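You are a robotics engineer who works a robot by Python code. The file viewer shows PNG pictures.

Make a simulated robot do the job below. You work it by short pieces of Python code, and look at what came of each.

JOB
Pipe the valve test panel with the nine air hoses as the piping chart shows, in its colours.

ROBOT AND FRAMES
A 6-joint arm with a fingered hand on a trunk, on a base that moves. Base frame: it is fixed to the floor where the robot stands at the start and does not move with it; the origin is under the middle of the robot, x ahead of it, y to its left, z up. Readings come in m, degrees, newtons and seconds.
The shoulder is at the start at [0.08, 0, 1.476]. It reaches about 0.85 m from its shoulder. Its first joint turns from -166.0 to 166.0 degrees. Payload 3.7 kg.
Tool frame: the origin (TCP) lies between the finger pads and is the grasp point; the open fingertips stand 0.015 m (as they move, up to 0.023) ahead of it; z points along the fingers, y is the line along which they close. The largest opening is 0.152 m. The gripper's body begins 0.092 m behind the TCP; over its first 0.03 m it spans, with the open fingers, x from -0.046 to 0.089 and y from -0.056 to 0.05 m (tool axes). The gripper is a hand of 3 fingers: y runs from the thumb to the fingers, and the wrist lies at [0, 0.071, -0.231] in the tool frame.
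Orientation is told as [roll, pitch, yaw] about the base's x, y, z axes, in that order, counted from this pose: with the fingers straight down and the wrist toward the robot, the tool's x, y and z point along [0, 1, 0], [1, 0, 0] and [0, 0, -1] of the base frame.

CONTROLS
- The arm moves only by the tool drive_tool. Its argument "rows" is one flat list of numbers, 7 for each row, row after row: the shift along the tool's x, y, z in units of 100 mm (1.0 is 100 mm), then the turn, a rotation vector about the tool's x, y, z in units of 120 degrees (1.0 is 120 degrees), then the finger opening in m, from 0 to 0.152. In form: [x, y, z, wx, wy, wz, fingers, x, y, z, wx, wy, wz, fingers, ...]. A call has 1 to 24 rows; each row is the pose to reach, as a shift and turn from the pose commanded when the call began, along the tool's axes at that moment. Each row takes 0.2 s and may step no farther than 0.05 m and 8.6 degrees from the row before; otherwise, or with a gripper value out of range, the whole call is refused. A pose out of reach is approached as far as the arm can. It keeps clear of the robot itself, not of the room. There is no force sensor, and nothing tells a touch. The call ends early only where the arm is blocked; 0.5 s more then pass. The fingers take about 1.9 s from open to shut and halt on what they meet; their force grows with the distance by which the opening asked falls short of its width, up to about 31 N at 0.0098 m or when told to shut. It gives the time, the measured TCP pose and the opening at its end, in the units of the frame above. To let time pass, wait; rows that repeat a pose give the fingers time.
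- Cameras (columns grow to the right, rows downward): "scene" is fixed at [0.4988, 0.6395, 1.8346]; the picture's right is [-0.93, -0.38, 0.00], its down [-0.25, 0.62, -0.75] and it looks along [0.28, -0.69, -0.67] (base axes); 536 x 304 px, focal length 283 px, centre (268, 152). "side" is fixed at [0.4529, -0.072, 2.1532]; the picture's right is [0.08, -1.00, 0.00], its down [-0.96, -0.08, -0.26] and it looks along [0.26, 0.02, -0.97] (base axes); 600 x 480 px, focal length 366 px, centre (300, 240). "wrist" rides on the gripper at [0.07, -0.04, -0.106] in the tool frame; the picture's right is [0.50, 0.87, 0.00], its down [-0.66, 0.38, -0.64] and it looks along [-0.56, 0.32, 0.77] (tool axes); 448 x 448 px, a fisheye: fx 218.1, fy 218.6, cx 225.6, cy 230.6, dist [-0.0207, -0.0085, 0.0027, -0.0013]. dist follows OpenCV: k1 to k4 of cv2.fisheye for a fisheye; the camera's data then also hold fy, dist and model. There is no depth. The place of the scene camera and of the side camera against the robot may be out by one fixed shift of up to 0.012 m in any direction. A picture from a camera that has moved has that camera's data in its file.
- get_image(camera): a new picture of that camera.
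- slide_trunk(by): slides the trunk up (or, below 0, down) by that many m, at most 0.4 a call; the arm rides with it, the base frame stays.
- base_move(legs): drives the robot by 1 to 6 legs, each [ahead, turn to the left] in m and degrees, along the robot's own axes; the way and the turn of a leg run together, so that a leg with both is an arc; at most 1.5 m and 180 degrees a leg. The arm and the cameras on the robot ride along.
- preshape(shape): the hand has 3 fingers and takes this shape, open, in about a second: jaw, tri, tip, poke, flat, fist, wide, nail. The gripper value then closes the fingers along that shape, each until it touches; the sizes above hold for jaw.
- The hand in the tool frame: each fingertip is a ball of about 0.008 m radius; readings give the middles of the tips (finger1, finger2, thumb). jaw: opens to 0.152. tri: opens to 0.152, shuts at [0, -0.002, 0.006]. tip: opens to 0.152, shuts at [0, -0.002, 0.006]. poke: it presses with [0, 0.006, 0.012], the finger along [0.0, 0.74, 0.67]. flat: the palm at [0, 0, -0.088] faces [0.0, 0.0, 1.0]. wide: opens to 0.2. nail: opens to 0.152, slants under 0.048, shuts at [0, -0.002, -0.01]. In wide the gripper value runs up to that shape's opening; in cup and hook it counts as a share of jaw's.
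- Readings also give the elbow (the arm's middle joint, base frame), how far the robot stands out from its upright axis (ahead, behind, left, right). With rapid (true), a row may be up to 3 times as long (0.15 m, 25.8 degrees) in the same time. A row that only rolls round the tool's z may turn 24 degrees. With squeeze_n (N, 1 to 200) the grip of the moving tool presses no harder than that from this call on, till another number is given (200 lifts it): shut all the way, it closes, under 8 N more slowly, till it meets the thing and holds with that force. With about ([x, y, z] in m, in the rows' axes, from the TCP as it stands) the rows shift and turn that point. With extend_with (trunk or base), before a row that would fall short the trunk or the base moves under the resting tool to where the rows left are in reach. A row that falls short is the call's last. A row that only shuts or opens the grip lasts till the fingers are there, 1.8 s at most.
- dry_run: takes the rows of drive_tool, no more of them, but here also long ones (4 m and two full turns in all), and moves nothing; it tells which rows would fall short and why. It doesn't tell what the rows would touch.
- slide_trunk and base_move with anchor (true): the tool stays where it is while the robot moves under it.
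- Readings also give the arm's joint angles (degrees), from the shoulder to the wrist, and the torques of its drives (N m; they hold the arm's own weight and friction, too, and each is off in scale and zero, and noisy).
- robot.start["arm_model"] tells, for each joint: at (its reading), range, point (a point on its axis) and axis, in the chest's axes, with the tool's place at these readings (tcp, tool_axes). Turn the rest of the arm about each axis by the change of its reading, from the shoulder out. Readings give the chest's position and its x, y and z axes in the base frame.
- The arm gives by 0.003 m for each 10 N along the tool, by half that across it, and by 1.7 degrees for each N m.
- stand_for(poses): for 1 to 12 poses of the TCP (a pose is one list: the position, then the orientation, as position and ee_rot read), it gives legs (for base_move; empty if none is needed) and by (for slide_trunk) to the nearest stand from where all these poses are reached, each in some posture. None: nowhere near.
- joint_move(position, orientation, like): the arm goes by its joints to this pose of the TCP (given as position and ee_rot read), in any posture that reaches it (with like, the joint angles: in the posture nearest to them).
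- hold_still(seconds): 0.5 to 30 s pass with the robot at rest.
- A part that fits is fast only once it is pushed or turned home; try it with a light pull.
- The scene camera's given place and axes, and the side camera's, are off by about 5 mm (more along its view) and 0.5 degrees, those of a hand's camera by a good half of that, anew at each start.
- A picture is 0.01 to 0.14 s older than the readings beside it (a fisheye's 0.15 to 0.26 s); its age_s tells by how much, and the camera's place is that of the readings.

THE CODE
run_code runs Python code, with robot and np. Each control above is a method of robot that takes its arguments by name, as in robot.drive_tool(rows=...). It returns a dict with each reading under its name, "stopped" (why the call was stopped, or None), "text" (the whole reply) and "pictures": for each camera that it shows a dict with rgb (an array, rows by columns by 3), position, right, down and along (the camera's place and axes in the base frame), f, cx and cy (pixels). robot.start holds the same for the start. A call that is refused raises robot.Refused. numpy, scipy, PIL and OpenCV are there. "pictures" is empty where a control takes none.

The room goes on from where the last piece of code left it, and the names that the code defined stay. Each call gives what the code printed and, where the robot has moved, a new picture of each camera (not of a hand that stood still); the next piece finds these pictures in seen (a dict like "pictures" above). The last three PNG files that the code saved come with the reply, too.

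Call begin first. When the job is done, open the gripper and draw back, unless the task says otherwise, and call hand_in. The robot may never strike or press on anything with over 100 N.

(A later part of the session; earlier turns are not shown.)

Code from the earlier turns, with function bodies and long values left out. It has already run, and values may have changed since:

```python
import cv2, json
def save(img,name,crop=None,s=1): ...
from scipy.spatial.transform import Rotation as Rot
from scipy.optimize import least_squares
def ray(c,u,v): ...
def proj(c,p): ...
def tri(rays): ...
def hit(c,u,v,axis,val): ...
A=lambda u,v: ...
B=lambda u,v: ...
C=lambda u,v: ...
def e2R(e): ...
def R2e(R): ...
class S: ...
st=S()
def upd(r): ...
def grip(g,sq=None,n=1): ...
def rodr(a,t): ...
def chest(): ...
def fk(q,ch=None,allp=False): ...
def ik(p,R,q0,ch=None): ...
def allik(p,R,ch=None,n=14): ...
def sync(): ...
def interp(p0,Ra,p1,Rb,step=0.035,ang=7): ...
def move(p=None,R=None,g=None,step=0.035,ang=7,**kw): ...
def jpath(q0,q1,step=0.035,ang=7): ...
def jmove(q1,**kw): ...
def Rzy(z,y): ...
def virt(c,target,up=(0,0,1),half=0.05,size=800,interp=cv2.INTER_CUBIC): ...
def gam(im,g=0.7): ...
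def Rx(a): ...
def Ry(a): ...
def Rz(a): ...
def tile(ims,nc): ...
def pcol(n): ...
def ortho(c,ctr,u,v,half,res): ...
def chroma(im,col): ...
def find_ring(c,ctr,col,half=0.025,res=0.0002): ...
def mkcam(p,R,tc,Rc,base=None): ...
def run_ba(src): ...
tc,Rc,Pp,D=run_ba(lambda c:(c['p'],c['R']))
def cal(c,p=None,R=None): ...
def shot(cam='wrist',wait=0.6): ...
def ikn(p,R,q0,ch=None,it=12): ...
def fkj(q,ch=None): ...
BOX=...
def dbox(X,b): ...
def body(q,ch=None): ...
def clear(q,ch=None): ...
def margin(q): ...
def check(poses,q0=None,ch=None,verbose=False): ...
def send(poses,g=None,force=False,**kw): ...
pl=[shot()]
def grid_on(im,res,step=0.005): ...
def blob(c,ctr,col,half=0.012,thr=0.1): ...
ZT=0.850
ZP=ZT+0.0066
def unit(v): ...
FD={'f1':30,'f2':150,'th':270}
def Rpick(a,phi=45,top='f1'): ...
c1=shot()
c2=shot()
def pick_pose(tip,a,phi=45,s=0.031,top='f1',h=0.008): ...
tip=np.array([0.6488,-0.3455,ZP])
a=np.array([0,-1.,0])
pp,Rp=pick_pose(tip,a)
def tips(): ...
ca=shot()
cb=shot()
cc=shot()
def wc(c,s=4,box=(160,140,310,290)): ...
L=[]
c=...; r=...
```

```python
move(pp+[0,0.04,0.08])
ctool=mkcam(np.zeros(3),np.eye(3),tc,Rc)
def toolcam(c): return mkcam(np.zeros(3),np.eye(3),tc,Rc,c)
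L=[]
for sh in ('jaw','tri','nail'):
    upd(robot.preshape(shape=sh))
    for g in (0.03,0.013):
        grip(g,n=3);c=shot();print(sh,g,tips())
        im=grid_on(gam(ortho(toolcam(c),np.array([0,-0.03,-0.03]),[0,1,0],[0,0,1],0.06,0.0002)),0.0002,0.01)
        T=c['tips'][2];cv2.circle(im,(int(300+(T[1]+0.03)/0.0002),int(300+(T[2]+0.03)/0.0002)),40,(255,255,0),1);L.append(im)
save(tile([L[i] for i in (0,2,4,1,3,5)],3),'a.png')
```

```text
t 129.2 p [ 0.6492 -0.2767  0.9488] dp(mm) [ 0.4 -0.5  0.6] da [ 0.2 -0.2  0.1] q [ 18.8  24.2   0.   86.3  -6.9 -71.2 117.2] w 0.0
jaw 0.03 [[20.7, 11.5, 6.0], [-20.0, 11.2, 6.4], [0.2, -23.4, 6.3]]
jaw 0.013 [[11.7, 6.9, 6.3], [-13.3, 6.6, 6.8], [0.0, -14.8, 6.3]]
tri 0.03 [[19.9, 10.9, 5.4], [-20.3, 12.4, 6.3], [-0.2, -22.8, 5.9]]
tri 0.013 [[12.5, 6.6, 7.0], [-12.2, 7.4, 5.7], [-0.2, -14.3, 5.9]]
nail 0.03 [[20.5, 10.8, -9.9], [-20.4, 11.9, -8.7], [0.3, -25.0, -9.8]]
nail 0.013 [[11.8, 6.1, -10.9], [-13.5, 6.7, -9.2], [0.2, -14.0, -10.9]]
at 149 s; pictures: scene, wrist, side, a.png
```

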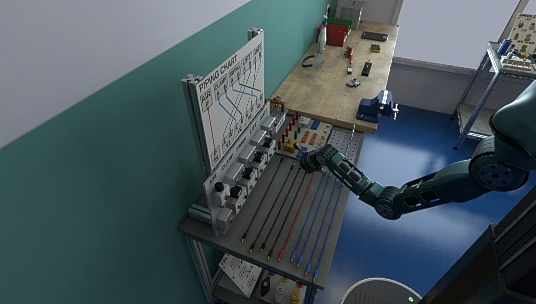

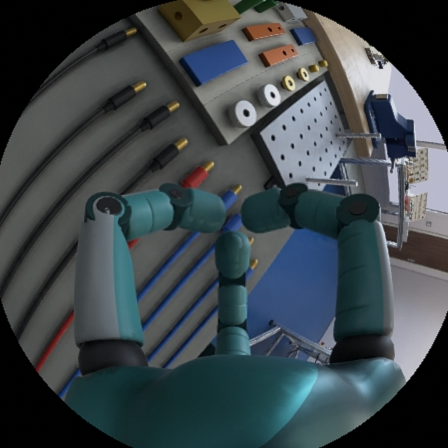

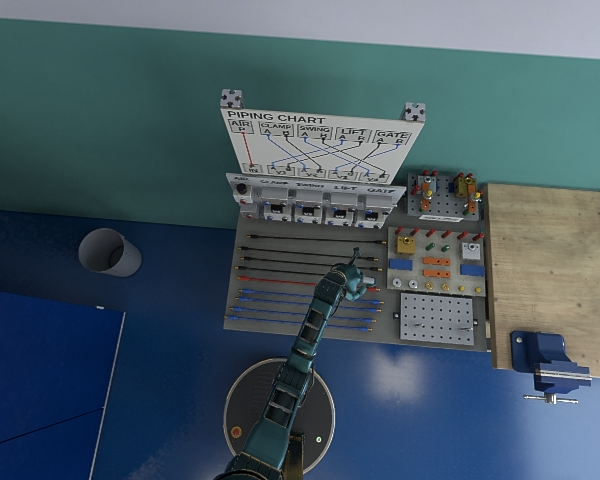

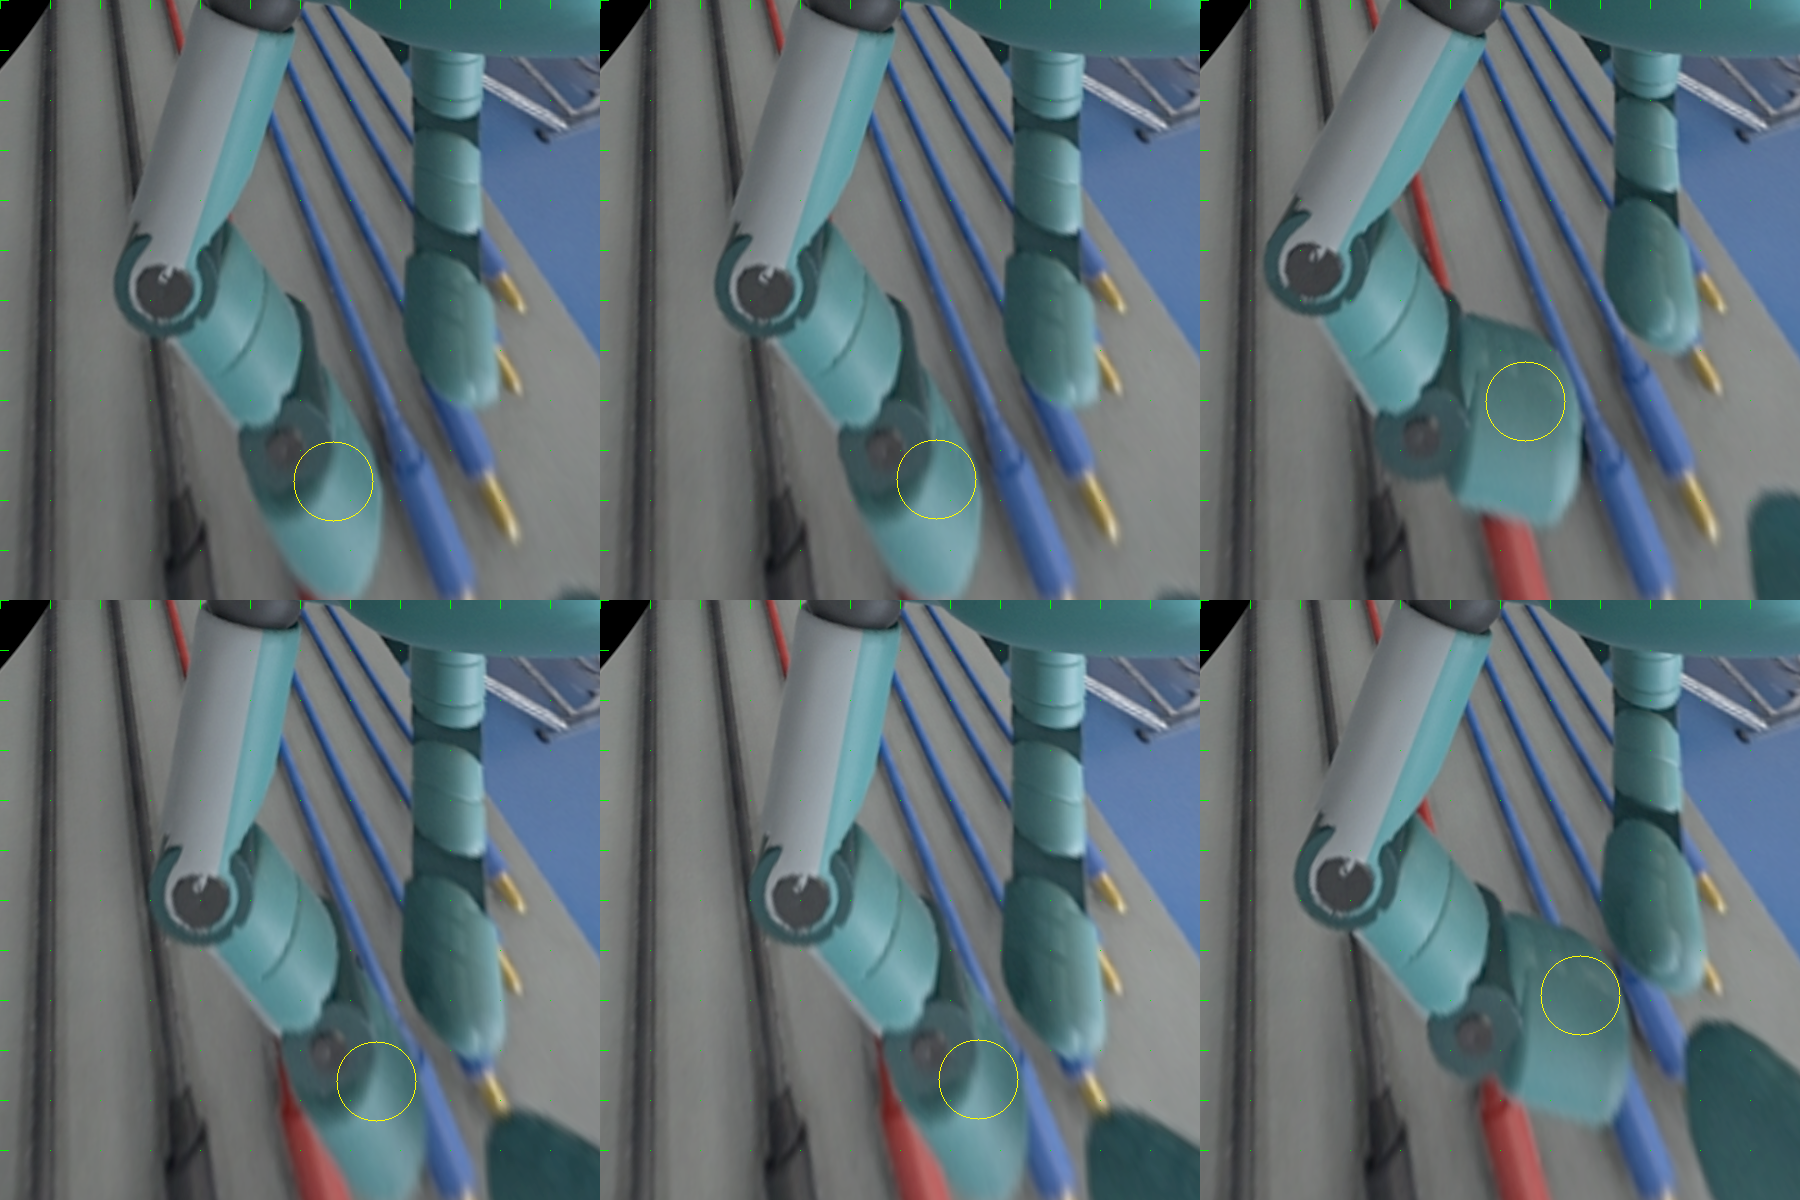

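```python
from scipy.ndimage import map_coordinates
DIM=dict(rs=0.004,ls=0.014,rb=0.0066,lb=0.038,rc0=0.0049,rc1=0.0036,lc=0.046,rt=0.0027,lt=0.002)
def prof(s,D):
    r=np.where(s<D['lt'],D['rt']+(D['rs']-D['rt'])*s/D['lt'],np.where(s<D['ls'],D['rs'],np.where(s<D['lb'],D['rb'],D['rc0']+(D['rc1']-D['rc0'])*(s-D['lb'])/(D['lc']-D['lb']))))
    return np.where((s<0)|(s>D['lc']+0.01),-1,r)
def contour(o,tip,a,D=DIM):
    """points, tangents, tags on the plug's edges seen from o"""
    v=o-(tip-a*0.02);e1=v-a*(v@a);dist=np.linalg.norm(e1);e1/=dist;e2=np.cross(a,e1);Pn=[];T=[];tag=[]
    for s in list(np.linspace(0.003,D['ls']-0.001,9))+list(np.linspace(D['ls']+0.001,D['lb']-0.001,14))+list(np.linspace(D['lb']+0.001,D['lc']-0.001,4)):
        r=float(prof(np.array(s),D));cs=r/dist
        for sg in(1,-1): Pn.append(tip-a*s+r*(cs*e1+sg*np.sqrt(1-cs*cs)*e2));T.append(a);tag.append(0)
    for k,(s,r,n) in enumerate(((0,D['rt'],14),(D['ls'],D['rb'],28),(D['lb'],D['rb'],28))):
        for t in (np.arange(n)+.5)*2*np.pi/n:
            Pn.append(tip-a*s+r*(np.cos(t)*e1+np.sin(t)*e2));T.append(-np.sin(t)*e1+np.cos(t)*e2);tag.append(k+1)
    return np.array(Pn),np.array(T),np.array(tag)
def selfvis(o,X,tip,a,D=DIM):
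    d=o-X;d/=np.linalg.norm(d,axis=1)[:,None];vis=np.ones(len(X),bool)
    for t in np.arange(0.0008,0.03,0.0008):
        Y=X+d*t-tip;s=-Y@a;r=np.linalg.norm(Y+s[:,None]*a,axis=1);vis&=~(r<prof(s,D)-0.00015)
    return vis
def finger_spheres(T):
    out=[]
    for t in T:
        r=np.hypot(t[0],t[1]);e=np.array([t[0],t[1],0])/max(r,1e-6);ez=np.array([0,0,1.])
        dj=t+e*0.012-ez*0.0204;kn=t+e*0.034-ez*0.047
        for w in np.linspace(0,1,7): out.append(np.r_[t+(dj-t)*w,0.0082+0.002*min(1,2*w)])
        for w in np.linspace(0,1,7): out.append(np.r_[dj+(kn-dj)*w,0.0095])
        for w in np.linspace(0,1,7): out.append(np.r_[kn+(e*0.036-ez*0.1-kn)*w,0.0105])
    return np.array(out)
def fingvis(c,X,mar=0.0008):
    """c: camera in the same frame as X, with c['p'],c['R'] the tool's pose in that frame"""
    Sp=finger_spheres(c['tips']);Cn=c['p']+Sp[:,:3]@c['R'].T;o=c['position'];d=X-o;L=np.linalg.norm(d,axis=1);d=d/L[:,None]
    t=np.clip(d@(Cn-o).T,0,L[:,None]);dist=np.linalg.norm(o+d[:,None,:]*t[...,None]-Cn[None],axis=2)
    return (dist>Sp[:,3]+mar).all(1)
def toolcam(c):
    d=mkcam(np.zeros(3),np.eye(3),tc,Rc,c);d['p']=np.zeros(3);d['R']=np.eye(3);return d
def edges(c,tip,a,rad,D=DIM):
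    o=c['position'];X,T,tag=contour(o,tip,a,D);vis=selfvis(o,X,tip,a,D)
    if 'tips' in c and c.get('cam')=='wrist': vis&=fingvis(c,X)
    # inner (non-outline) arcs of the tip give no edge
    mid=tip-a*0.004;uv=proj(c,X);tt=proj(c,X+T*1e-4)-uv;tt/=np.linalg.norm(tt,axis=1)[:,None];nn=np.stack([-tt[:,1],tt[:,0]],1)
    ax=proj(c,tip)-proj(c,mid);vis&=~((tag==1)&((uv-proj(c,tip))@ax<0))
    k=np.arange(-rad-1,rad+1.01,0.25);im=c.setdefault('_g',(c['rgb']/255.)**0.7*255)
    pr=0
    for w in(-0.7,0,0.7):
        Q=uv[:,None,:]+nn[:,None,:]*k[None,:,None]+w*tt[:,None,:]
        pr=pr+np.stack([map_coordinates(im[...,j],[Q[...,1],Q[...,0]],order=1,mode='nearest') for j in range(3)],-1)/3
    dd=pr[:,8:]-pr[:,:-8];lum=dd.mean(-1,keepdims=True);G=np.sqrt(((dd-lum)**2).sum(-1)*4+lum[...,0]**2*0.6);kk=k[4:-4]
    Gw=G*np.exp(-0.5*(kk/(rad*0.9))**2);j=Gw.argmax(1);off=np.zeros(len(X));stg=np.zeros(len(X))
    for i in range(len(X)):
        lo,hi=max(0,j[i]-5),min(len(kk),j[i]+6);g=G[i,lo:hi];w=np.maximum(g-0.7*g.max(),0);off[i]=(w@kk[lo:hi])/max(w.sum(),1e-9);stg[i]=g.max()
    ok=vis&(stg>9)
    return ok,uv+nn*off[:,None],nn,np.minimum(stg/30,1)
def basis(a):
    e1=np.cross(a,[0,0,1.]) if abs(a[2])<0.95 else np.cross(a,[1.,0,0]);e1=unit(e1);return e1,np.cross(e1,a)
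def fit_plug(cams,tip,a,prior=None,rads=(4,3,2,1.5,1.5),free=(),verbose=True):
    tip=np.array(tip,float);a=unit(a);D=dict(DIM)
    for rad in rads:
        E=[edges(c,tip,a,rad,D) for c in cams];e1,e2=basis(a);t0,a0,D0=tip,a,dict(D)
        def un(x):
            aa=unit(a0+e1*x[3]*0.02+e2*x[4]*0.02);DD=dict(D0)
            for k,n in enumerate(free): DD[n]=D0[n]+x[5+k]*1e-3
            return t0-a0*0.02+x[:3]*1e-3+aa*0.02,aa,DD
        def f(x):
            t,aa,DD=un(x);r=[]
            for c,(ok,q,nn,w) in zip(cams,E):
                X=contour(c['position'],t,aa,DD)[0];r.append((((proj(c,X)-q)*nn).sum(1)*w)[ok]/0.35)
            if prior: r.append(np.ravel(prior(t,aa)))
            r.append(x*0.02);return np.concatenate(r)
        s=least_squares(f,np.zeros(5+len(free)),loss='soft_l1',max_nfev=15,diff_step=None);tip,a,D=un(s.x)
    n=sum(e[0].sum() for e in E)
    if verbose: print('fit tip',tip,'a',a,'n',n,'rms',round(float(np.sqrt(np.mean(s.fun[:n]**2)))*0.35,2),{k:round(D[k]*1000,2) for k in free})
    return tip,a
def overlay(c,tip,a,half=45,s=7,extra=()):
    ctr=proj(c,tip-a*0.02);x0,y0=int(ctr[0])-half,int(ctr[1])-half
    M=np.array([[s,0,-x0*s+(s-1)/2],[0,s,-y0*s+(s-1)/2]],float);im=gam(cv2.warpAffine(c['rgb'],M,(2*half*s,2*half*s),flags=cv2.INTER_CUBIC))
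    X,T,tag=contour(c['position'],tip,a);v=selfvis(c['position'],X,tip,a);fv=fingvis(c,X) if c.get('cam')=='wrist' else v
    for p,vv,ff in zip(proj(c,X),v,fv):
        if vv: q=M@np.r_[p,1];cv2.circle(im,(int(round(q[0])),int(round(q[1]))),1,(0,255,0) if ff else (255,0,255),-1)
    for X in extra:
        for p in np.atleast_2d(proj(c,X)): q=M@np.r_[p,1];cv2.circle(im,(int(round(q[0])),int(round(q[1]))),1,(255,255,0),-1)
    return im
t,a=fit_plug([c2],[0.6488,-0.3455,ZP],[0,-1,0],prior=lambda t,a:[(t[2]-ZP)/1e-4,a[2]/0.002],free=('rs','ls','rb','lb'))
t2,a2=fit_plug([pl[0],pl[2],pl[3]],[0.652,0.163,ZP],[0,1,0],free=('rs','ls','rb','lb','rc0'))
t3,a3=fit_plug([c1,c2],[0.7195,-0.3455,ZP],[0,-1,0],prior=lambda t,a:[(t[2]-ZP)/1e-4,a[2]/0.002],free=('rs','ls','rb','lb'))
save(tile([overlay(c2,t,a),overlay(pl[3],t2,a2),overlay(c2,t3,a3)],3),'a.png')
```

```text
fit tip [ 0.6493 -0.3431  0.8566] a [-0.0033 -1.      0.0002] n 95 rms 0.35 {'rs': np.float64(3.6), 'ls': np.float64(14.06), 'rb': np.float64(6.8), 'lb': np.float64(35.82)}
fit tip [0.6524 0.1633 0.8545] a [ 0.0117  0.9994 -0.0333] n 292 rms 0.47 {'rs': np.float64(4.0), 'ls': np.float64(13.35), 'rb': np.float64(6.6), 'lb': np.float64(37.0), 'rc0': np.float64(5.19)}
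fit tip [ 0.7203 -0.3429  0.8566] a [-0.0391 -0.9992  0.0001] n 190 rms 0.72 {'rs': np.float64(2.23), 'ls': np.float64(14.4), 'rb': np.float64(6.65), 'lb': np.float64(36.03)}
at 149 s; pictures: a.png
```

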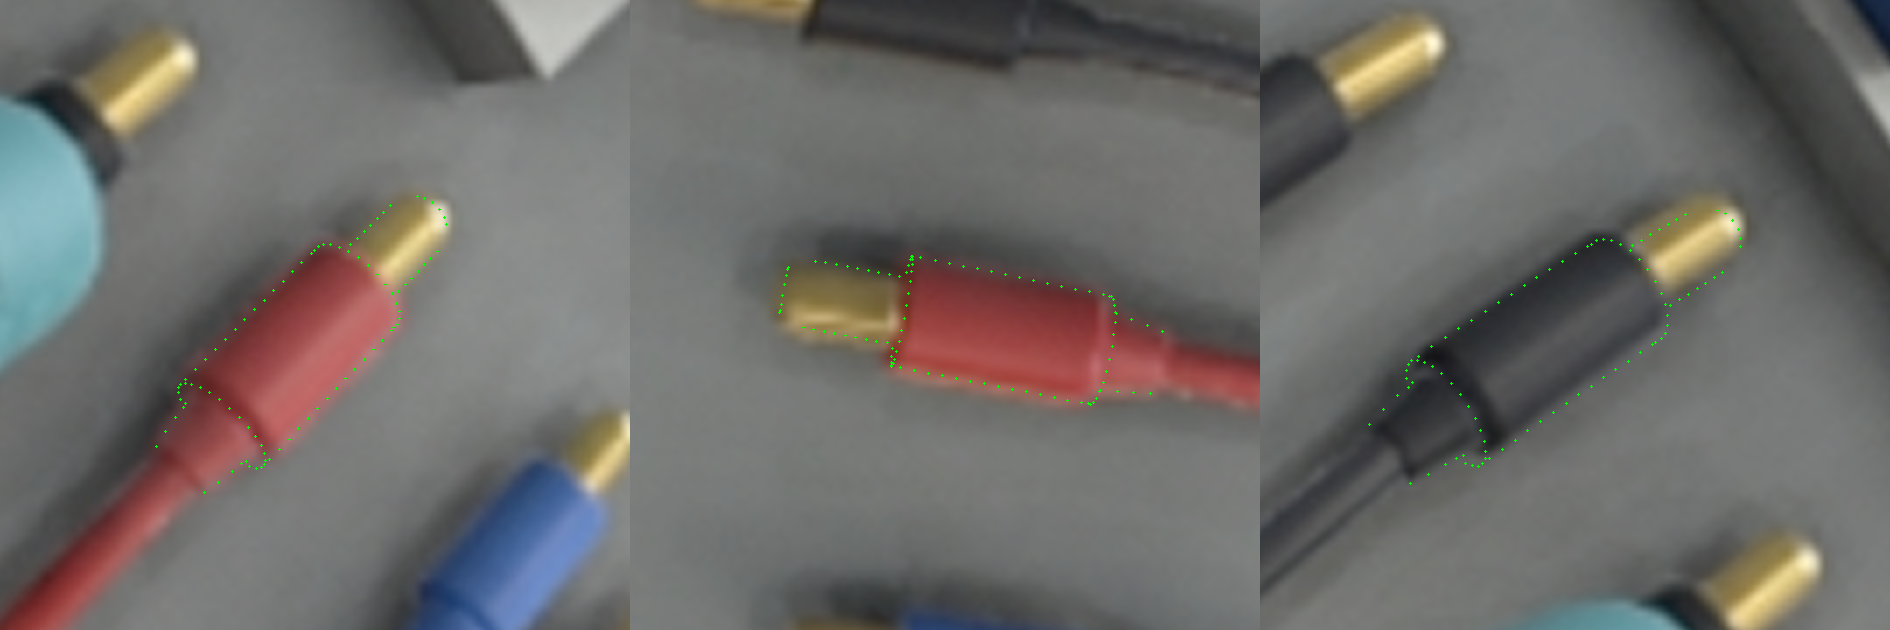

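```python
DIM.update(lb=0.0362,lc=0.0442,rb=0.0066,rc0=0.005)
ZP=0.856
def edges(c,tip,a,rad,D=DIM):
    o=c['position'];X,T,tag=contour(o,tip,a,D);vis=selfvis(o,X,tip,a,D)
    if 'tips' in c and c.get('cam')=='wrist': vis&=fingvis(c,X)
    s=-(X-tip)@a
    uv=proj(c,X);tt=proj(c,X+T*1e-4)-uv;tt/=np.linalg.norm(tt,axis=1)[:,None];nn=np.stack([-tt[:,1],tt[:,0]],1)
    ctr=proj(c,tip-np.where(tag==1,0.003,s)[:,None]*a);sg=np.sign(((uv-ctr)*nn).sum(1));sg[sg==0]=1;nn=nn*sg[:,None]
    ax=proj(c,tip)-proj(c,tip-a*0.004);vis&=~((tag==1)&((uv-proj(c,tip))@ax<0))
    k=np.arange(-rad-1,rad+1.01,0.25);im=c.setdefault('_g',(c['rgb']/255.)**0.7*255)
    pr=0
    for w in(-0.7,0,0.7):
        Q=uv[:,None,:]+nn[:,None,:]*k[None,:,None]+w*tt[:,None,:]
        pr=pr+np.stack([map_coordinates(im[...,j],[Q[...,1],Q[...,0]],order=1,mode='nearest') for j in range(3)],-1)/3
    dd=pr[:,8:]-pr[:,:-8];lum=dd.mean(-1,keepdims=True);G=np.sqrt(((dd-lum)**2).sum(-1)*4+lum[...,0]**2*0.6);kk=k[4:-4]
    ye=(0.5*(pr[...,0]+pr[...,1])-pr[...,2])/(pr.mean(-1)+40)*150;ye=np.clip(ye,-3,45)
    stem=(s<D['ls']-1e-4);G[stem]=np.maximum(ye[:,:-8]-ye[:,8:],0)[stem]*1.3
    Gw=G*np.exp(-0.5*(kk/(rad*0.9))**2);j=Gw.argmax(1);off=np.zeros(len(X));stg=np.zeros(len(X))
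    for i in range(len(X)):
        lo,hi=max(0,j[i]-5),min(len(kk),j[i]+6);g=G[i,lo:hi];w=np.maximum(g-0.7*g.max(),0);off[i]=(w@kk[lo:hi])/max(w.sum(),1e-9);stg[i]=g.max()
    ok=vis&(stg>9)
    return ok,uv+nn*off[:,None],nn,np.minimum(stg/30,1)*np.where(tag==3,0.6,1)
ontable=lambda t,a:[(t[2]-ZP)/3e-4,a[2]/0.01]
t3,a3=fit_plug([c2],[0.7195,-0.344,ZP],[0,-1,0],prior=ontable,free=('rs','ls','rb','lb'))
upd(robot.preshape(shape='tri'));grip(0.06)
Rp=Rpick([0,-1,0],55)
move([0.652,-0.295,0.905],Rp);c=shot()
save(grid_on(gam(ortho(c,np.array([0.66,-0.32,ZP]),[0,-1,0],[-1,0,0],0.08,0.0002)),0.0002,0.01),'b.png')
```

```text
fit tip [ 0.7218 -0.3439  0.856 ] a [-0.0045 -1.     -0.0042] n 92 rms 0.26 {'rs': np.float64(4.12), 'ls': np.float64(14.5), 'rb': np.float64(6.61), 'lb': np.float64(36.63)}
t 152.8 p [ 0.652  -0.2948  0.9065] dp(mm) [0.  0.2 1.5] da [0.1 0.1 0.2] q [ 17.2  22.9   0.   73.2 -18.3 -54.2 120.6] w 0.0596
at 153 s; pictures: scene, wrist, side, b.png
```

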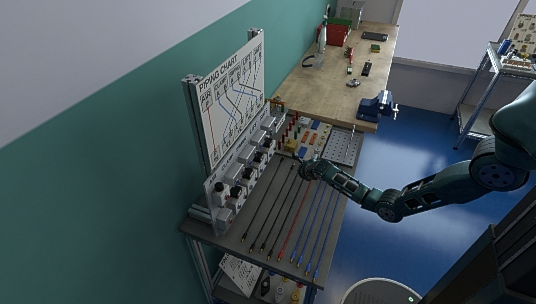

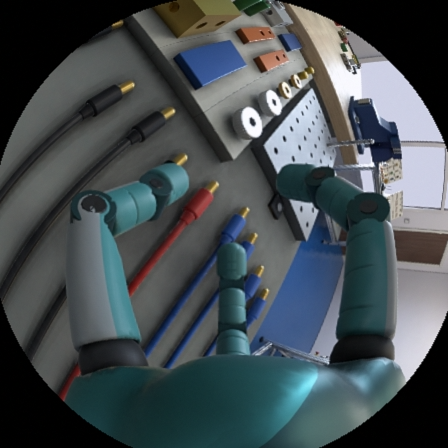

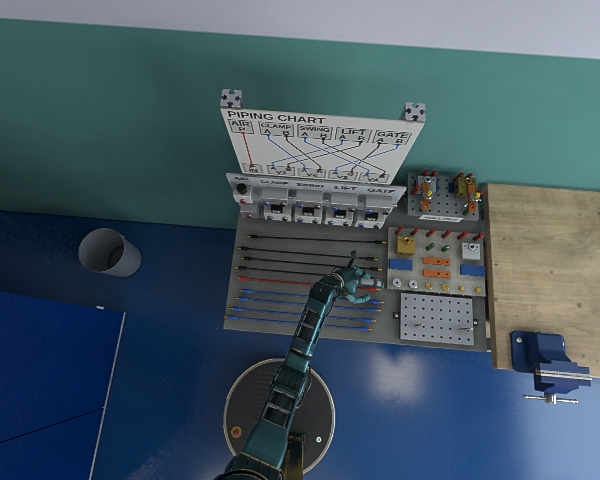

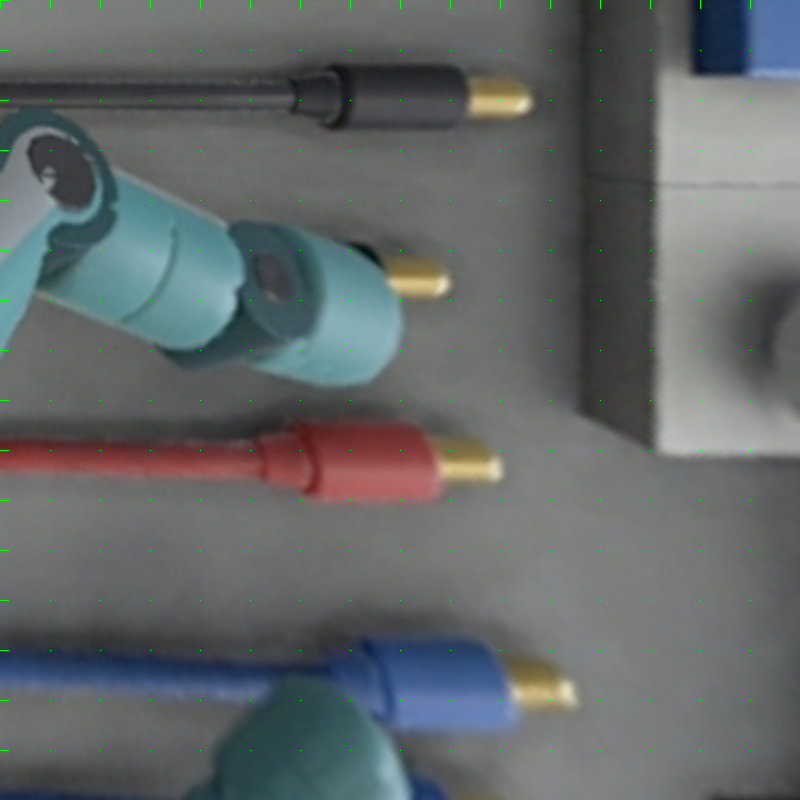

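```python
DIM.update(lb=0.0364,ls=0.0142)
tip,a=fit_plug([c],[0.648,-0.339,ZP],[0,-1,0],prior=ontable)
a[2]=0;tip[2]=ZP
pp,Rp=pick_pose(tip,a,55,s=0.028,h=0.010)
grip(0.026,n=5)
move(pp+[0,0,0.012],Rp)
for dz in (0.004,0.002,0.0,-0.002,-0.004):
    r=move(pp+[0,0,dz],quiet=True);T=np.array(r['fingertips']);W=st.p+T@st.R.T
    print(dz,((st.p-st.cp)*1000).round(1),'tipz',((W[:,2]-ZT)*1000).round(1),r['joint torques'])
c0=shot();th,ah=fit_plug([toolcam(c0)],st.R.T@(tip-st.p),st.R.T@a,prior=lambda t,a:[((st.p+st.R@t)[2]-ZP)/5e-4,(st.R@a)[2]/0.01])
L=[overlay(toolcam(c0),th,ah)]
grip(0.016,sq=30,n=2);print(tips());grip(0.008,n=4);c=shot();print(st.r['grip_width'],tips());L.append(overlay(toolcam(c),th,ah))
move(pp+[0,0,0.012],step=0.004)
for w in (0.6,5,10,10):
    c=shot(wait=w);print(st.r['grip_width'],tips());L.append(overlay(toolcam(c),th,ah))
save(tile(L,3),'a.png')
```

```text
fit tip [ 0.6487 -0.3352  0.8579] a [-0.0312 -0.998  -0.0542] n 94 rms 0.31 {}
t 156.0 p [ 0.65   -0.3072  0.8827] dp(mm) [ 0.4 -0.1  0.9] da [0.2 0.1 0.1] q [ 18.3  24.5   0.   65.5 -20.6 -48.7 124.3] w 0.0256
0.004 [0.  1.  0.1] tipz [37.6 12.3 12.8] [2.18, 10.79, 1.42, 8.11, -0.38, 0.93, 0.09]
0.002 [ 0.4 -0.2  1.2] tipz [36.7 11.4 11.9] [2.61, 10.71, 1.5, 7.94, -0.38, 0.94, 0.1]
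0.0 [0.3 0.1 2.1] tipz [35.6 10.2 10.9] [2.84, 9.33, 1.49, 7.76, -0.01, 0.69, 0.14]
-0.002 [ 1.9 -0.2  2.4] tipz [33.9  8.3  8.8] [2.41, 8.26, 1.47, 5.94, 0.51, 0.28, 0.46]
-0.004 [ 2.1 -0.2  4.1] tipz [33.7  8.   9.4] [2.03, 6.08, 1.4, 5.21, 0.91, -0.1, 0.63]
fit tip [0.006  0.0018 0.027 ] a [0.4129 0.2734 0.8688] n 83 rms 0.33 {}
[[3.0, 2.1, 0.4], [-11.6, 7.3, 5.2], [0.3, -14.2, 4.9]]
0.0148 [[0.1, -0.1, -1.7], [-11.4, 6.5, 5.0], [-0.2, -12.0, 4.0]]
t 164.1 p [ 0.6499 -0.3064  0.8837] dp(mm) [0.3 0.7 1.9] da [ 0.2 -0.   0.1] q [ 18.4  24.5   0.   65.6 -20.4 -48.8 124.1] w 0.0126
0.0097 [[7.6, 4.0, 3.8], [-8.7, 3.9, 4.1], [-0.3, -10.0, 4.2]]
0.0077 [[11.4, 6.7, 6.6], [-10.6, 6.1, 5.4], [0.3, -11.3, 6.3]]
0.0077 [[11.4, 6.7, 6.6], [-10.6, 6.1, 5.4], [0.3, -11.3, 6.3]]
0.0077 [[11.4, 6.7, 6.6], [-10.6, 6.1, 5.4], [0.3, -11.3, 6.3]]
at 190 s; pictures: scene, wrist, side, a.png
```

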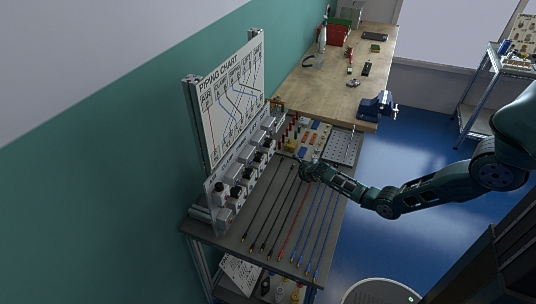

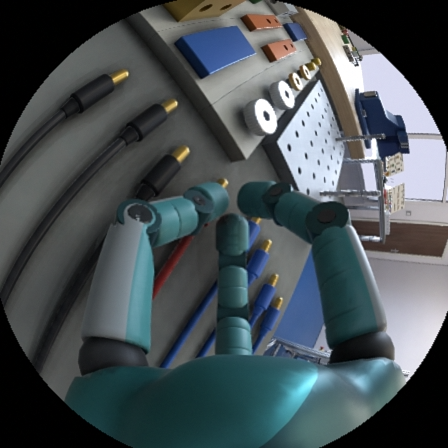

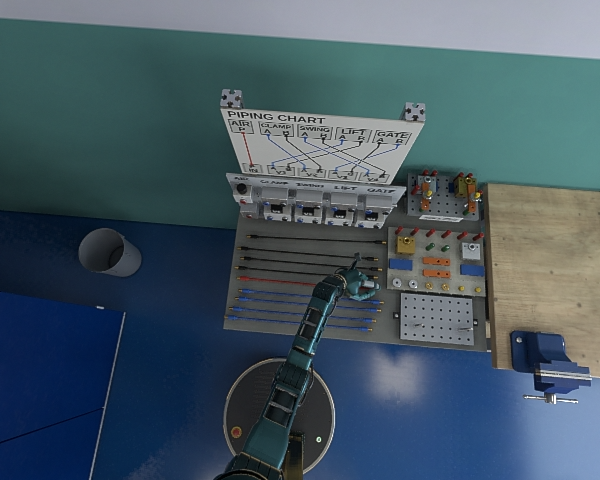

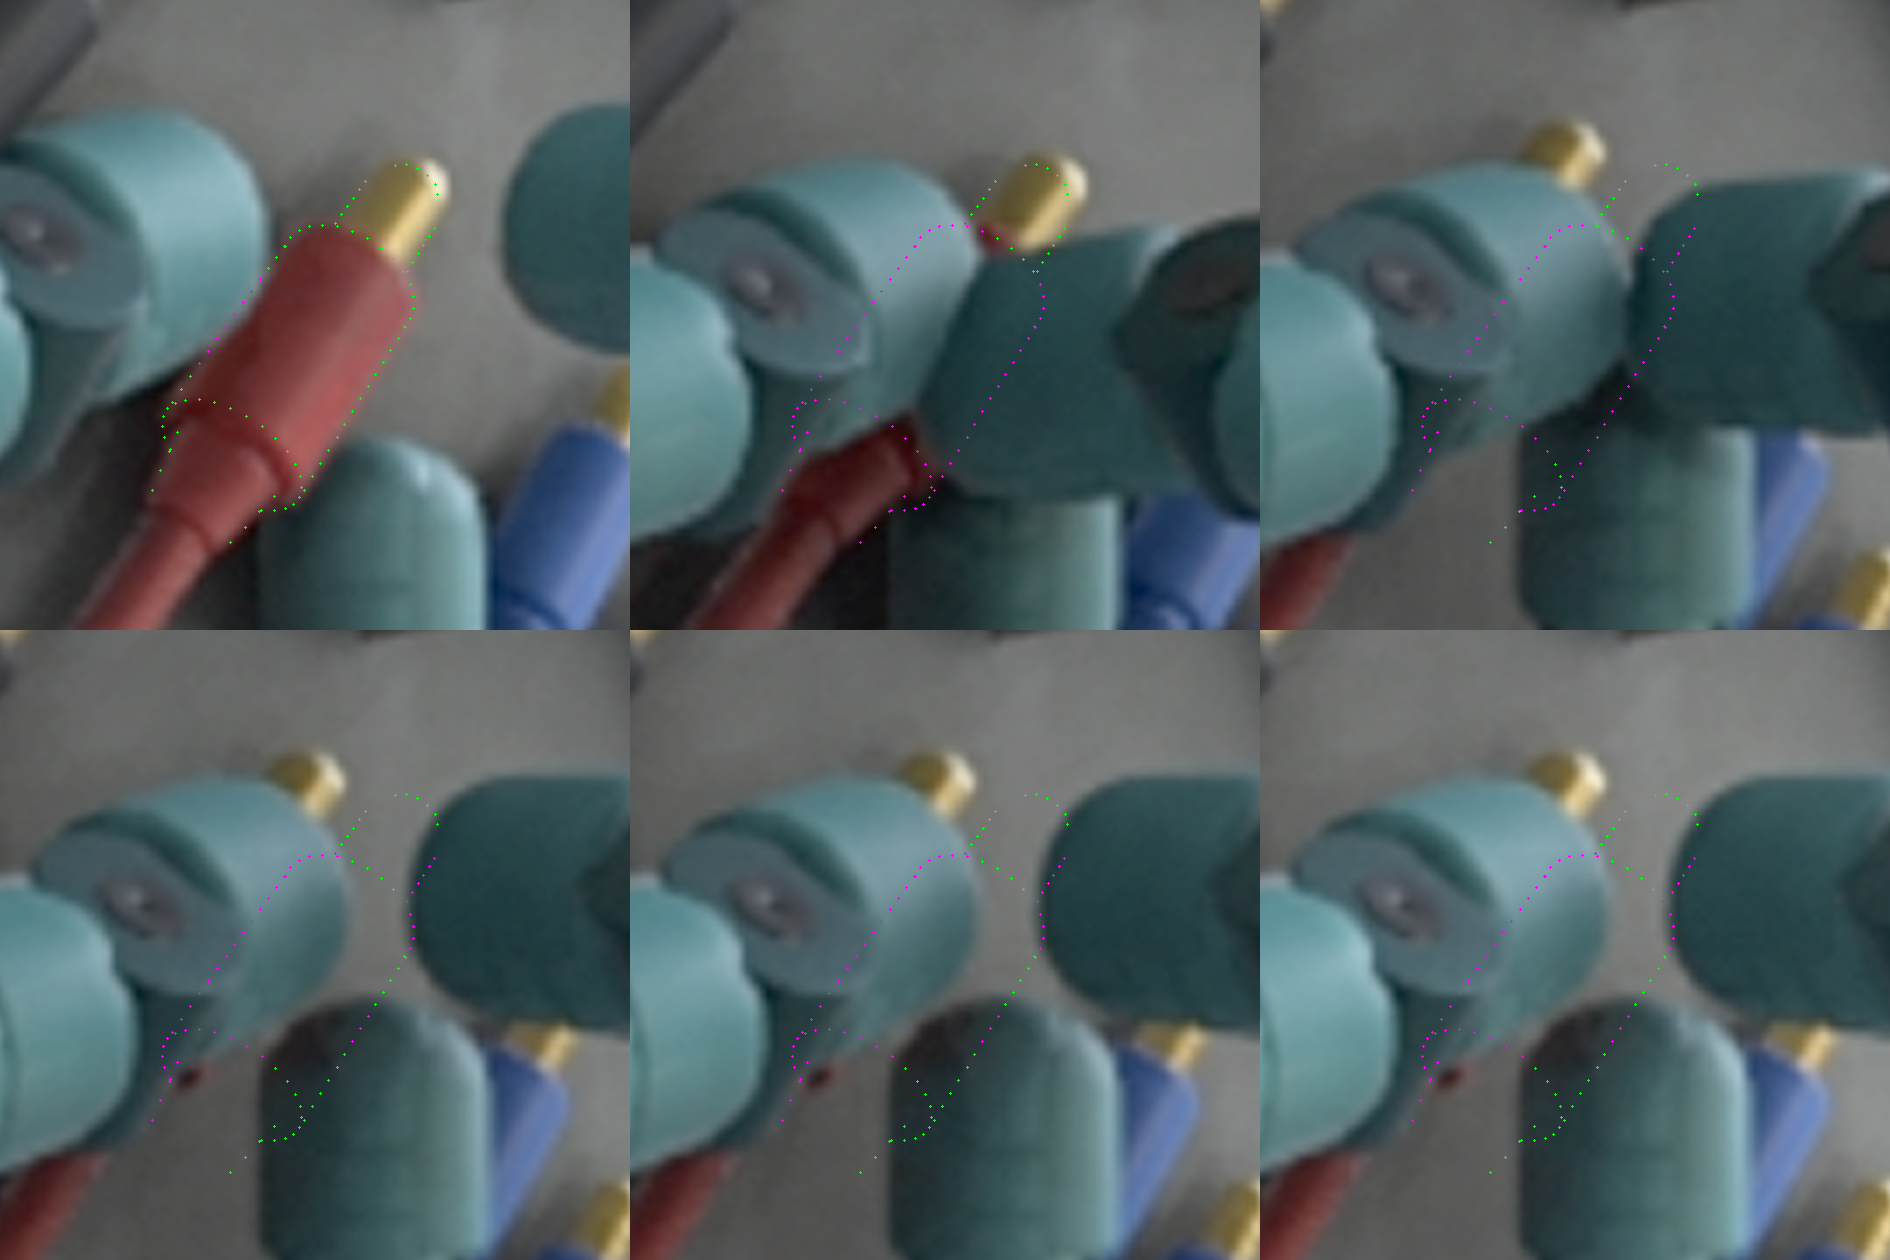

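```python
move(pp+[0,0.01,0.04]);grip(0.12)
move([0.66,-0.29,0.94],Rpick([0,-1,0],30));ca=shot()
move([0.70,-0.36,0.97],Rpick([0.3,-1,0],10));cb=shot()
save(tile([grid_on(gam(ortho(c,np.array([0.70,-0.36,0.862]),[0,-1,0],[-1,0,0],0.1,0.00025)),0.00025,0.01) for c in (ca,cb)],2),'b.png')
print(ca['position'],cb['position'])
```

```text
t 190.4 p [ 0.6514 -0.2954  0.9105] dp(mm) [1.8 1.7 0.7] da [ 0.3 -0.1  0.1] q [ 17.   23.5   0.   73.2 -19.7 -55.5 122.8] w 0.008
t 193.3 p [ 0.6618 -0.2896  0.94  ] dp(mm) [1.8 0.4 0. ] da [0.3 0.3 0.4] q [ 26.1  31.6   0.   78.2   9.2 -76.7 114.8] w 0.1194
Traceback (most recent call last):
  File "code25", line 4, in <module>
    move([0.70,-0.36,0.97],Rpick([0.3,-1,0],10));cb=shot()
    ~~~~^^^^^^^^^^^^^^^^^^^^^^^^^^^^^^^^^^^^^^^^
  File "code5", line 27, in move
    return send(interp(st.cp,st.cR,p,R,step,ang),g,**kw)
  File "code14", line 44, in send
    if not ck['ok'] and not force: raise RuntimeError('not sent: '+str(ck))
                                   ^^^^^^^^^^^^^^^^^^^^^^^^^^^^^^^^^^^^^^^^
RuntimeError: not sent: {'ok': False, 'margin': np.float64(-10.6), 'clear': (np.float64(0.063), 'panel'), 'jstep': np.float64(54.0), 'q': array([ 39.1,  77.5,   0. ,  -8.6,  37.6, -63.5,  75.7])}
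at 194 s; pictures: scene, wrist, side
```

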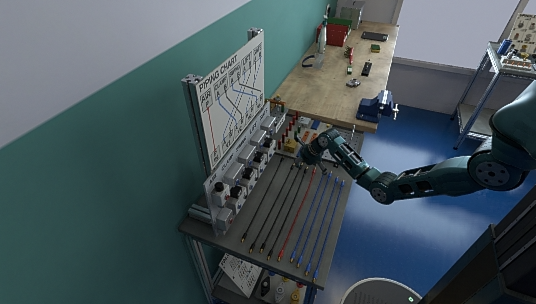

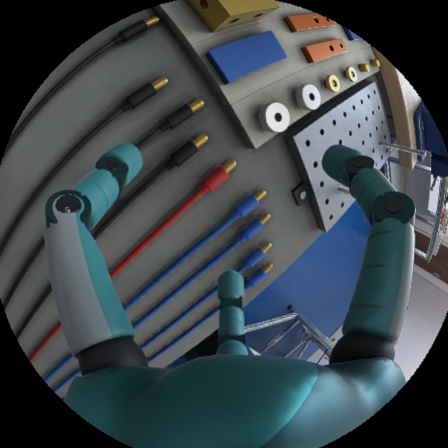

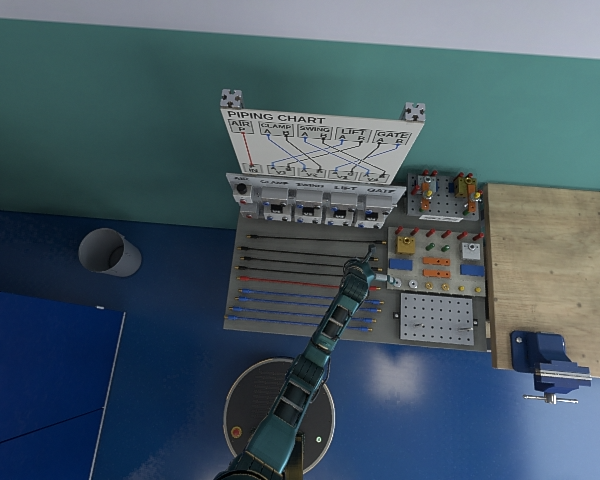

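```python
move([0.60,-0.37,0.97],Rpick([0,-1,0],25));cb=shot()
save(tile([grid_on(gam(ortho(c,np.array([0.68,-0.38,0.862]),[0,-1,0],[-1,0,0],0.1,0.00025)),0.00025,0.01) for c in (ca,cb)],2),'b.png')
print(ca['position'],cb['position'])
```

```text
t 195.1 p [ 0.5995 -0.3698  0.9693] dp(mm) [-0.5  0.2 -0.7] da [-0.1 -0.3  0. ] q [ 40.4  33.6   0.   82.3  19.6 -87.6 106.1] w 0.1194
[ 0.7293 -0.2682  1.0464] [ 0.6665 -0.3575  1.0773]
at 196 s; pictures: scene, wrist, side, b.png
```

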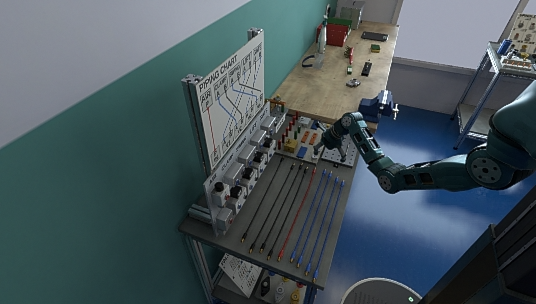

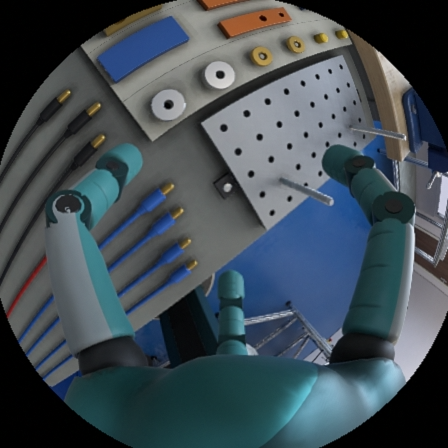

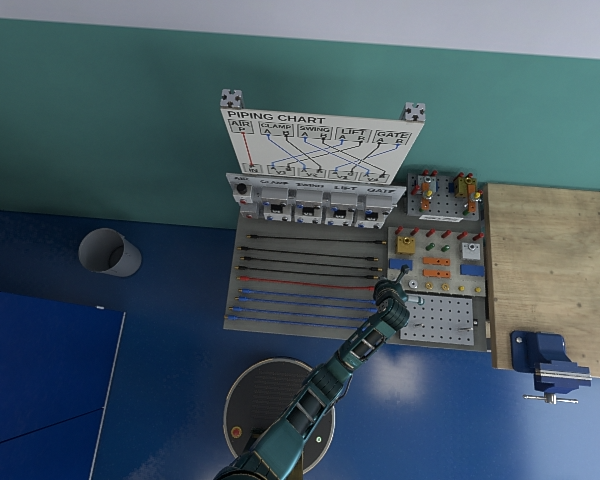

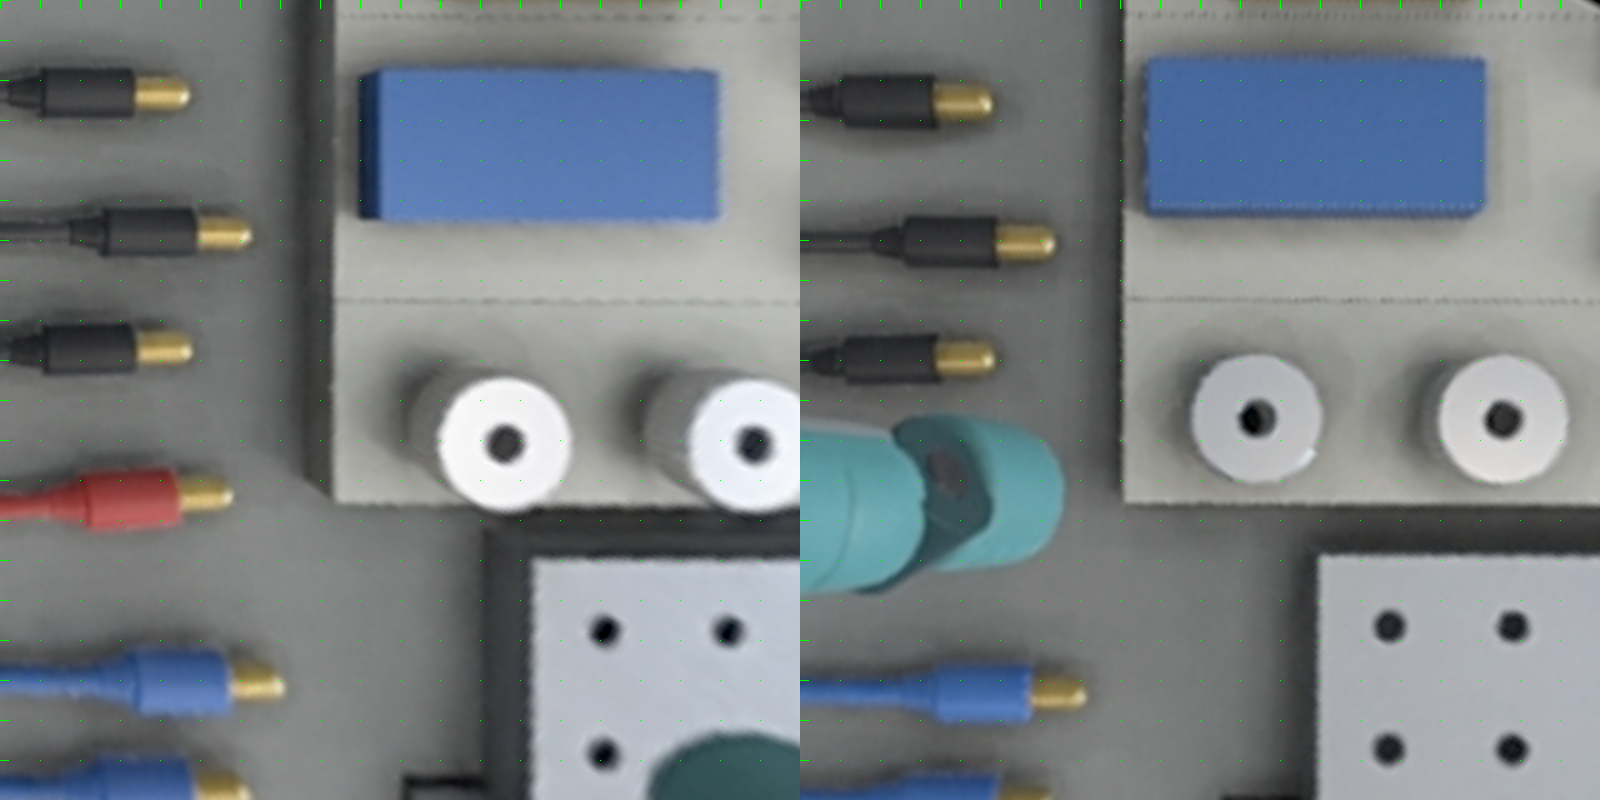

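```python
BOX['kit']=([0.654,-0.75,ZT],[1.1,-0.36,ZT+0.05]);BOX['pins']=([0.80,-0.75,ZT],[1.1,-0.37,ZT+0.10]);BOX['plate']=([0.48,-0.7,ZT],[0.645,-0.405,ZT+0.02]);BOX['pin']=([0.50,-0.67,ZT],[0.56,-0.43,ZT+0.11])
def seeds():
    return [np.array([0,25,0,85,a,b,c_],float) for a in(-90,0,90) for b in(-70,) for c_ in(-120,0,120)]+[np.array([0,25,0,85,a,30,c_],float) for a in(-120,120) for c_ in(-90,90)]
def iks(p,R,ch=None):
    out=[];cp,cR=ch or chest();d=cR.T@(p-cp)
    for s in seeds():
        s[0]=-np.degrees(np.arctan2(d[1],d[0]-0.08));q,e=ikn(p,R,s,ch,25)
        if e>1e-3: continue
        q=(q+180)%360-180
        if margin(q)>2 and abs(q[0])<100 and not any(np.abs(q-o).max()<2 for o in out): out.append(q)
    return out
def CH(x,y,z,h=0): return (np.array([x,y,z]),Rz(h))
for top in ('f1','th'):
  for phi in (45,60):
    for x in (0.55,0.70):
        R=Rpick([0,1,0],phi,top);p=np.array([x,0.21,0.858])
        for ch in (CH(.1,0,1.376),CH(.16,0,1.376),CH(.16,-0.15,1.376),CH(.16,0,1.28)):
            print(top,phi,x,ch[0],[(s.round(0).astype(int).tolist(),float(round(clear(s,ch)[0],3))) for s in iks(p,R,ch)])
```

```text
f1 45 0.55 [0.1   0.    1.376] []
f1 45 0.55 [0.16  0.    1.376] []
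f1 45 0.55 [ 0.16  -0.15   1.376] [([-31, 24, 0, 67, 36, -109, -7], 0.034)]
f1 45 0.55 [0.16 0.   1.28] []
f1 45 0.7 [0.1   0.    1.376] []
f1 45 0.7 [0.16  0.    1.376] []
f1 45 0.7 [ 0.16  -0.15   1.376] []
f1 45 0.7 [0.16 0.   1.28] []
f1 60 0.55 [0.1   0.    1.376] []
f1 60 0.55 [0.16  0.    1.376] []
f1 60 0.55 [ 0.16  -0.15   1.376] [([-26, 21, 0, 62, 45, -102, -21], 0.011)]
f1 60 0.55 [0.16 0.   1.28] []
f1 60 0.7 [0.1   0.    1.376] []
f1 60 0.7 [0.16  0.    1.376] []
f1 60 0.7 [ 0.16  -0.15   1.376] []
f1 60 0.7 [0.16 0.   1.28] []
th 45 0.55 [0.1   0.    1.376] [([0, 15, 0, 65, 85, -90, 79], 0.034)]
th 45 0.55 [0.16  0.    1.376] [([1, 3, 0, 80, 85, -90, 83], 0.034)]
th 45 0.55 [ 0.16  -0.15   1.376] [([-25, 9, 0, 72, 89, -64, 83], 0.034)]
th 45 0.55 [0.16 0.   1.28] [([1, 2, 0, 102, 85, -92, 104], 0.034)]
th 45 0.7 [0.1   0.    1.376] []
th 45 0.7 [0.16  0.    1.376] []
th 45 0.7 [ 0.16  -0.15   1.376] []
th 45 0.7 [0.16 0.   1.28] [([0, 29, 0, 62, 85, -91, 91], 0.034)]
th 60 0.55 [0.1   0.    1.376] [([4, 22, 0, 38, 97, -98, 61], 0.01)]
th 60 0.55 [0.16  0.    1.376] [([5, 8, 0, 60, 98, -98, 69], 0.01)]
th 60 0.55 [ 0.16  -0.15   1.376] [([-22, 13, 0, 53, 109, -75, 61], 0.01)]
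th 60 0.55 [0.16 0.   1.28] [([5, 2, 0, 89, 100, -94, 92], 0.009)]
th 60 0.7 [0.1   0.    1.376] []
th 60 0.7 [0.16  0.    1.376] []
th 60 0.7 [ 0.16  -0.15   1.376] []
th 60 0.7 [0.16 0.   1.28] [([3, 33, 0, 41, 99, -96, 76], 0.01)]
at 196 s; pictures: none, as the robot has not moved
```

```python
def goto(p,R,qsel=None,via=None,**kw):
    """joint-space move to the pose, by the nearest posture whose path is clear"""
    p=np.array(p,float);sol=iks(p,R);sol.sort(key=lambda q:np.abs(q-(st.q if qsel is None else qsel)).sum())
    for q in sol:
        L=jpath(st.q,q);d0=st.cp-L[0][0];dR=Rot.from_matrix(st.cR@L[0][1].T).as_rotvec();n=len(L)-1
        ps=[(l[0]+d0*(1-k/n),Rot.from_rotvec(dR*(1-k/n)).as_matrix()@l[1]) for k,l in enumerate(L)][1:]
        ck=check(ps);zmin=min(x[0][2] for x in ps)
        if ck['ok'] and zmin>min(p[2],st.cp[2])-0.02 and max(x[0][0] for x in ps)<max(p[0],st.cp[0],0.76)+0.005: return send(ps,**kw)
        print('rejected',q.round(0),ck,zmin)
    raise RuntimeError('no path')
grip(0.06)
move([0.58,-0.25,1.02],Rpick([0,-1,0],30))
goto([0.60,-0.05,1.02],Rpick([1,0,0],40))
Rt=Rpick([0,1,0],45,'th')
goto([0.52,0.15,0.98],Rt)
move([0.515,0.15,0.91]);c=shot()
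save(grid_on(gam(ortho(c,np.array([0.53,0.15,ZP]),[0,-1,0],[-1,0,0],0.08,0.0002)),0.0002,0.01),'b.png')
```

```text
t 198.8 p [ 0.5809 -0.2489  1.0196] dp(mm) [ 0.9  1.1 -0.4] da [ 0.   0.  -0.1] q [  26.1   23.3    0.   112.     8.8 -101.6  119.2] w 0.0588
Traceback (most recent call last):
  File "code28", line 14, in <module>
    goto([0.60,-0.05,1.02],Rpick([1,0,0],40))
    ~~~~^^^^^^^^^^^^^^^^^^^^^^^^^^^^^^^^^^^^^
  File "code28", line 11, in goto
    raise RuntimeError('no path')
RuntimeError: no path
at 199 s; pictures: scene, wrist, side
```

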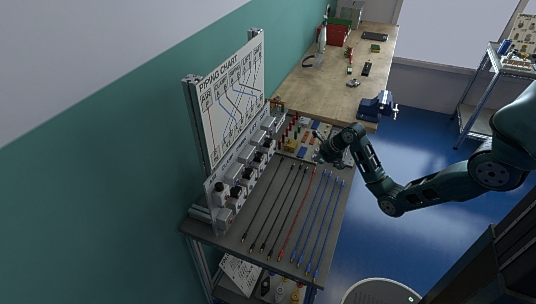

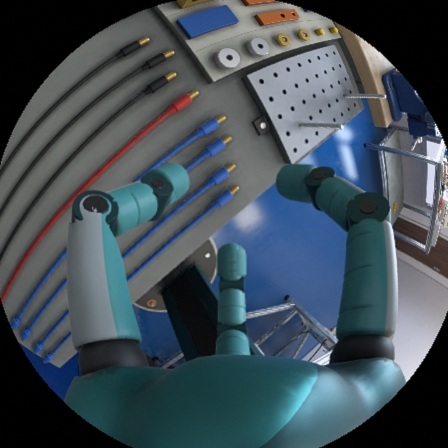

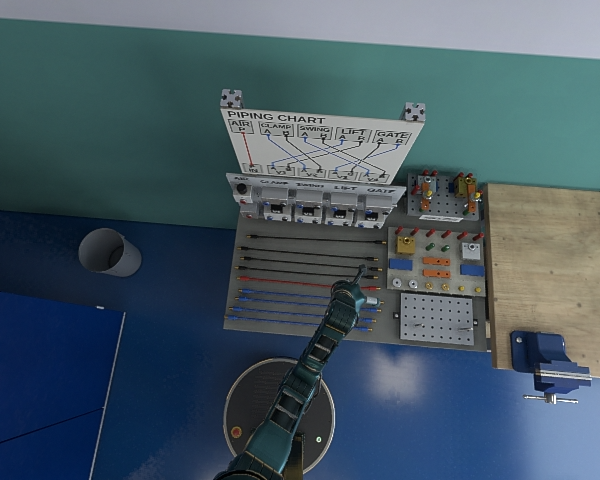

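```python
Rt=Rpick([0,1,0],45,'th')
goto([0.52,0.15,0.98],Rt)
move([0.515,0.15,0.91]);c=shot()
save(grid_on(gam(ortho(c,np.array([0.53,0.15,ZP]),[0,-1,0],[-1,0,0],0.08,0.0002)),0.0002,0.01),'b.png')
```

```text
rejected [  11.    9.    0.  100.   89. -102.  108.] {'ok': np.True_, 'margin': np.float64(13.3), 'clear': (np.float64(0.151), 'table'), 'jstep': np.float64(4.8), 'q': array([  10.6,    8.6,    0. ,  100. ,   88.6, -101.6,  108. ])} 0.9477675968472634
Traceback (most recent call last):
  File "code29", line 3, in <module>
    goto([0.52,0.15,0.98],Rt)
    ~~~~^^^^^^^^^^^^^^^^^^^^^
  File "code28", line 11, in goto
    raise RuntimeError('no path')
RuntimeError: no path
at 199 s; pictures: none, as the robot has not moved
```

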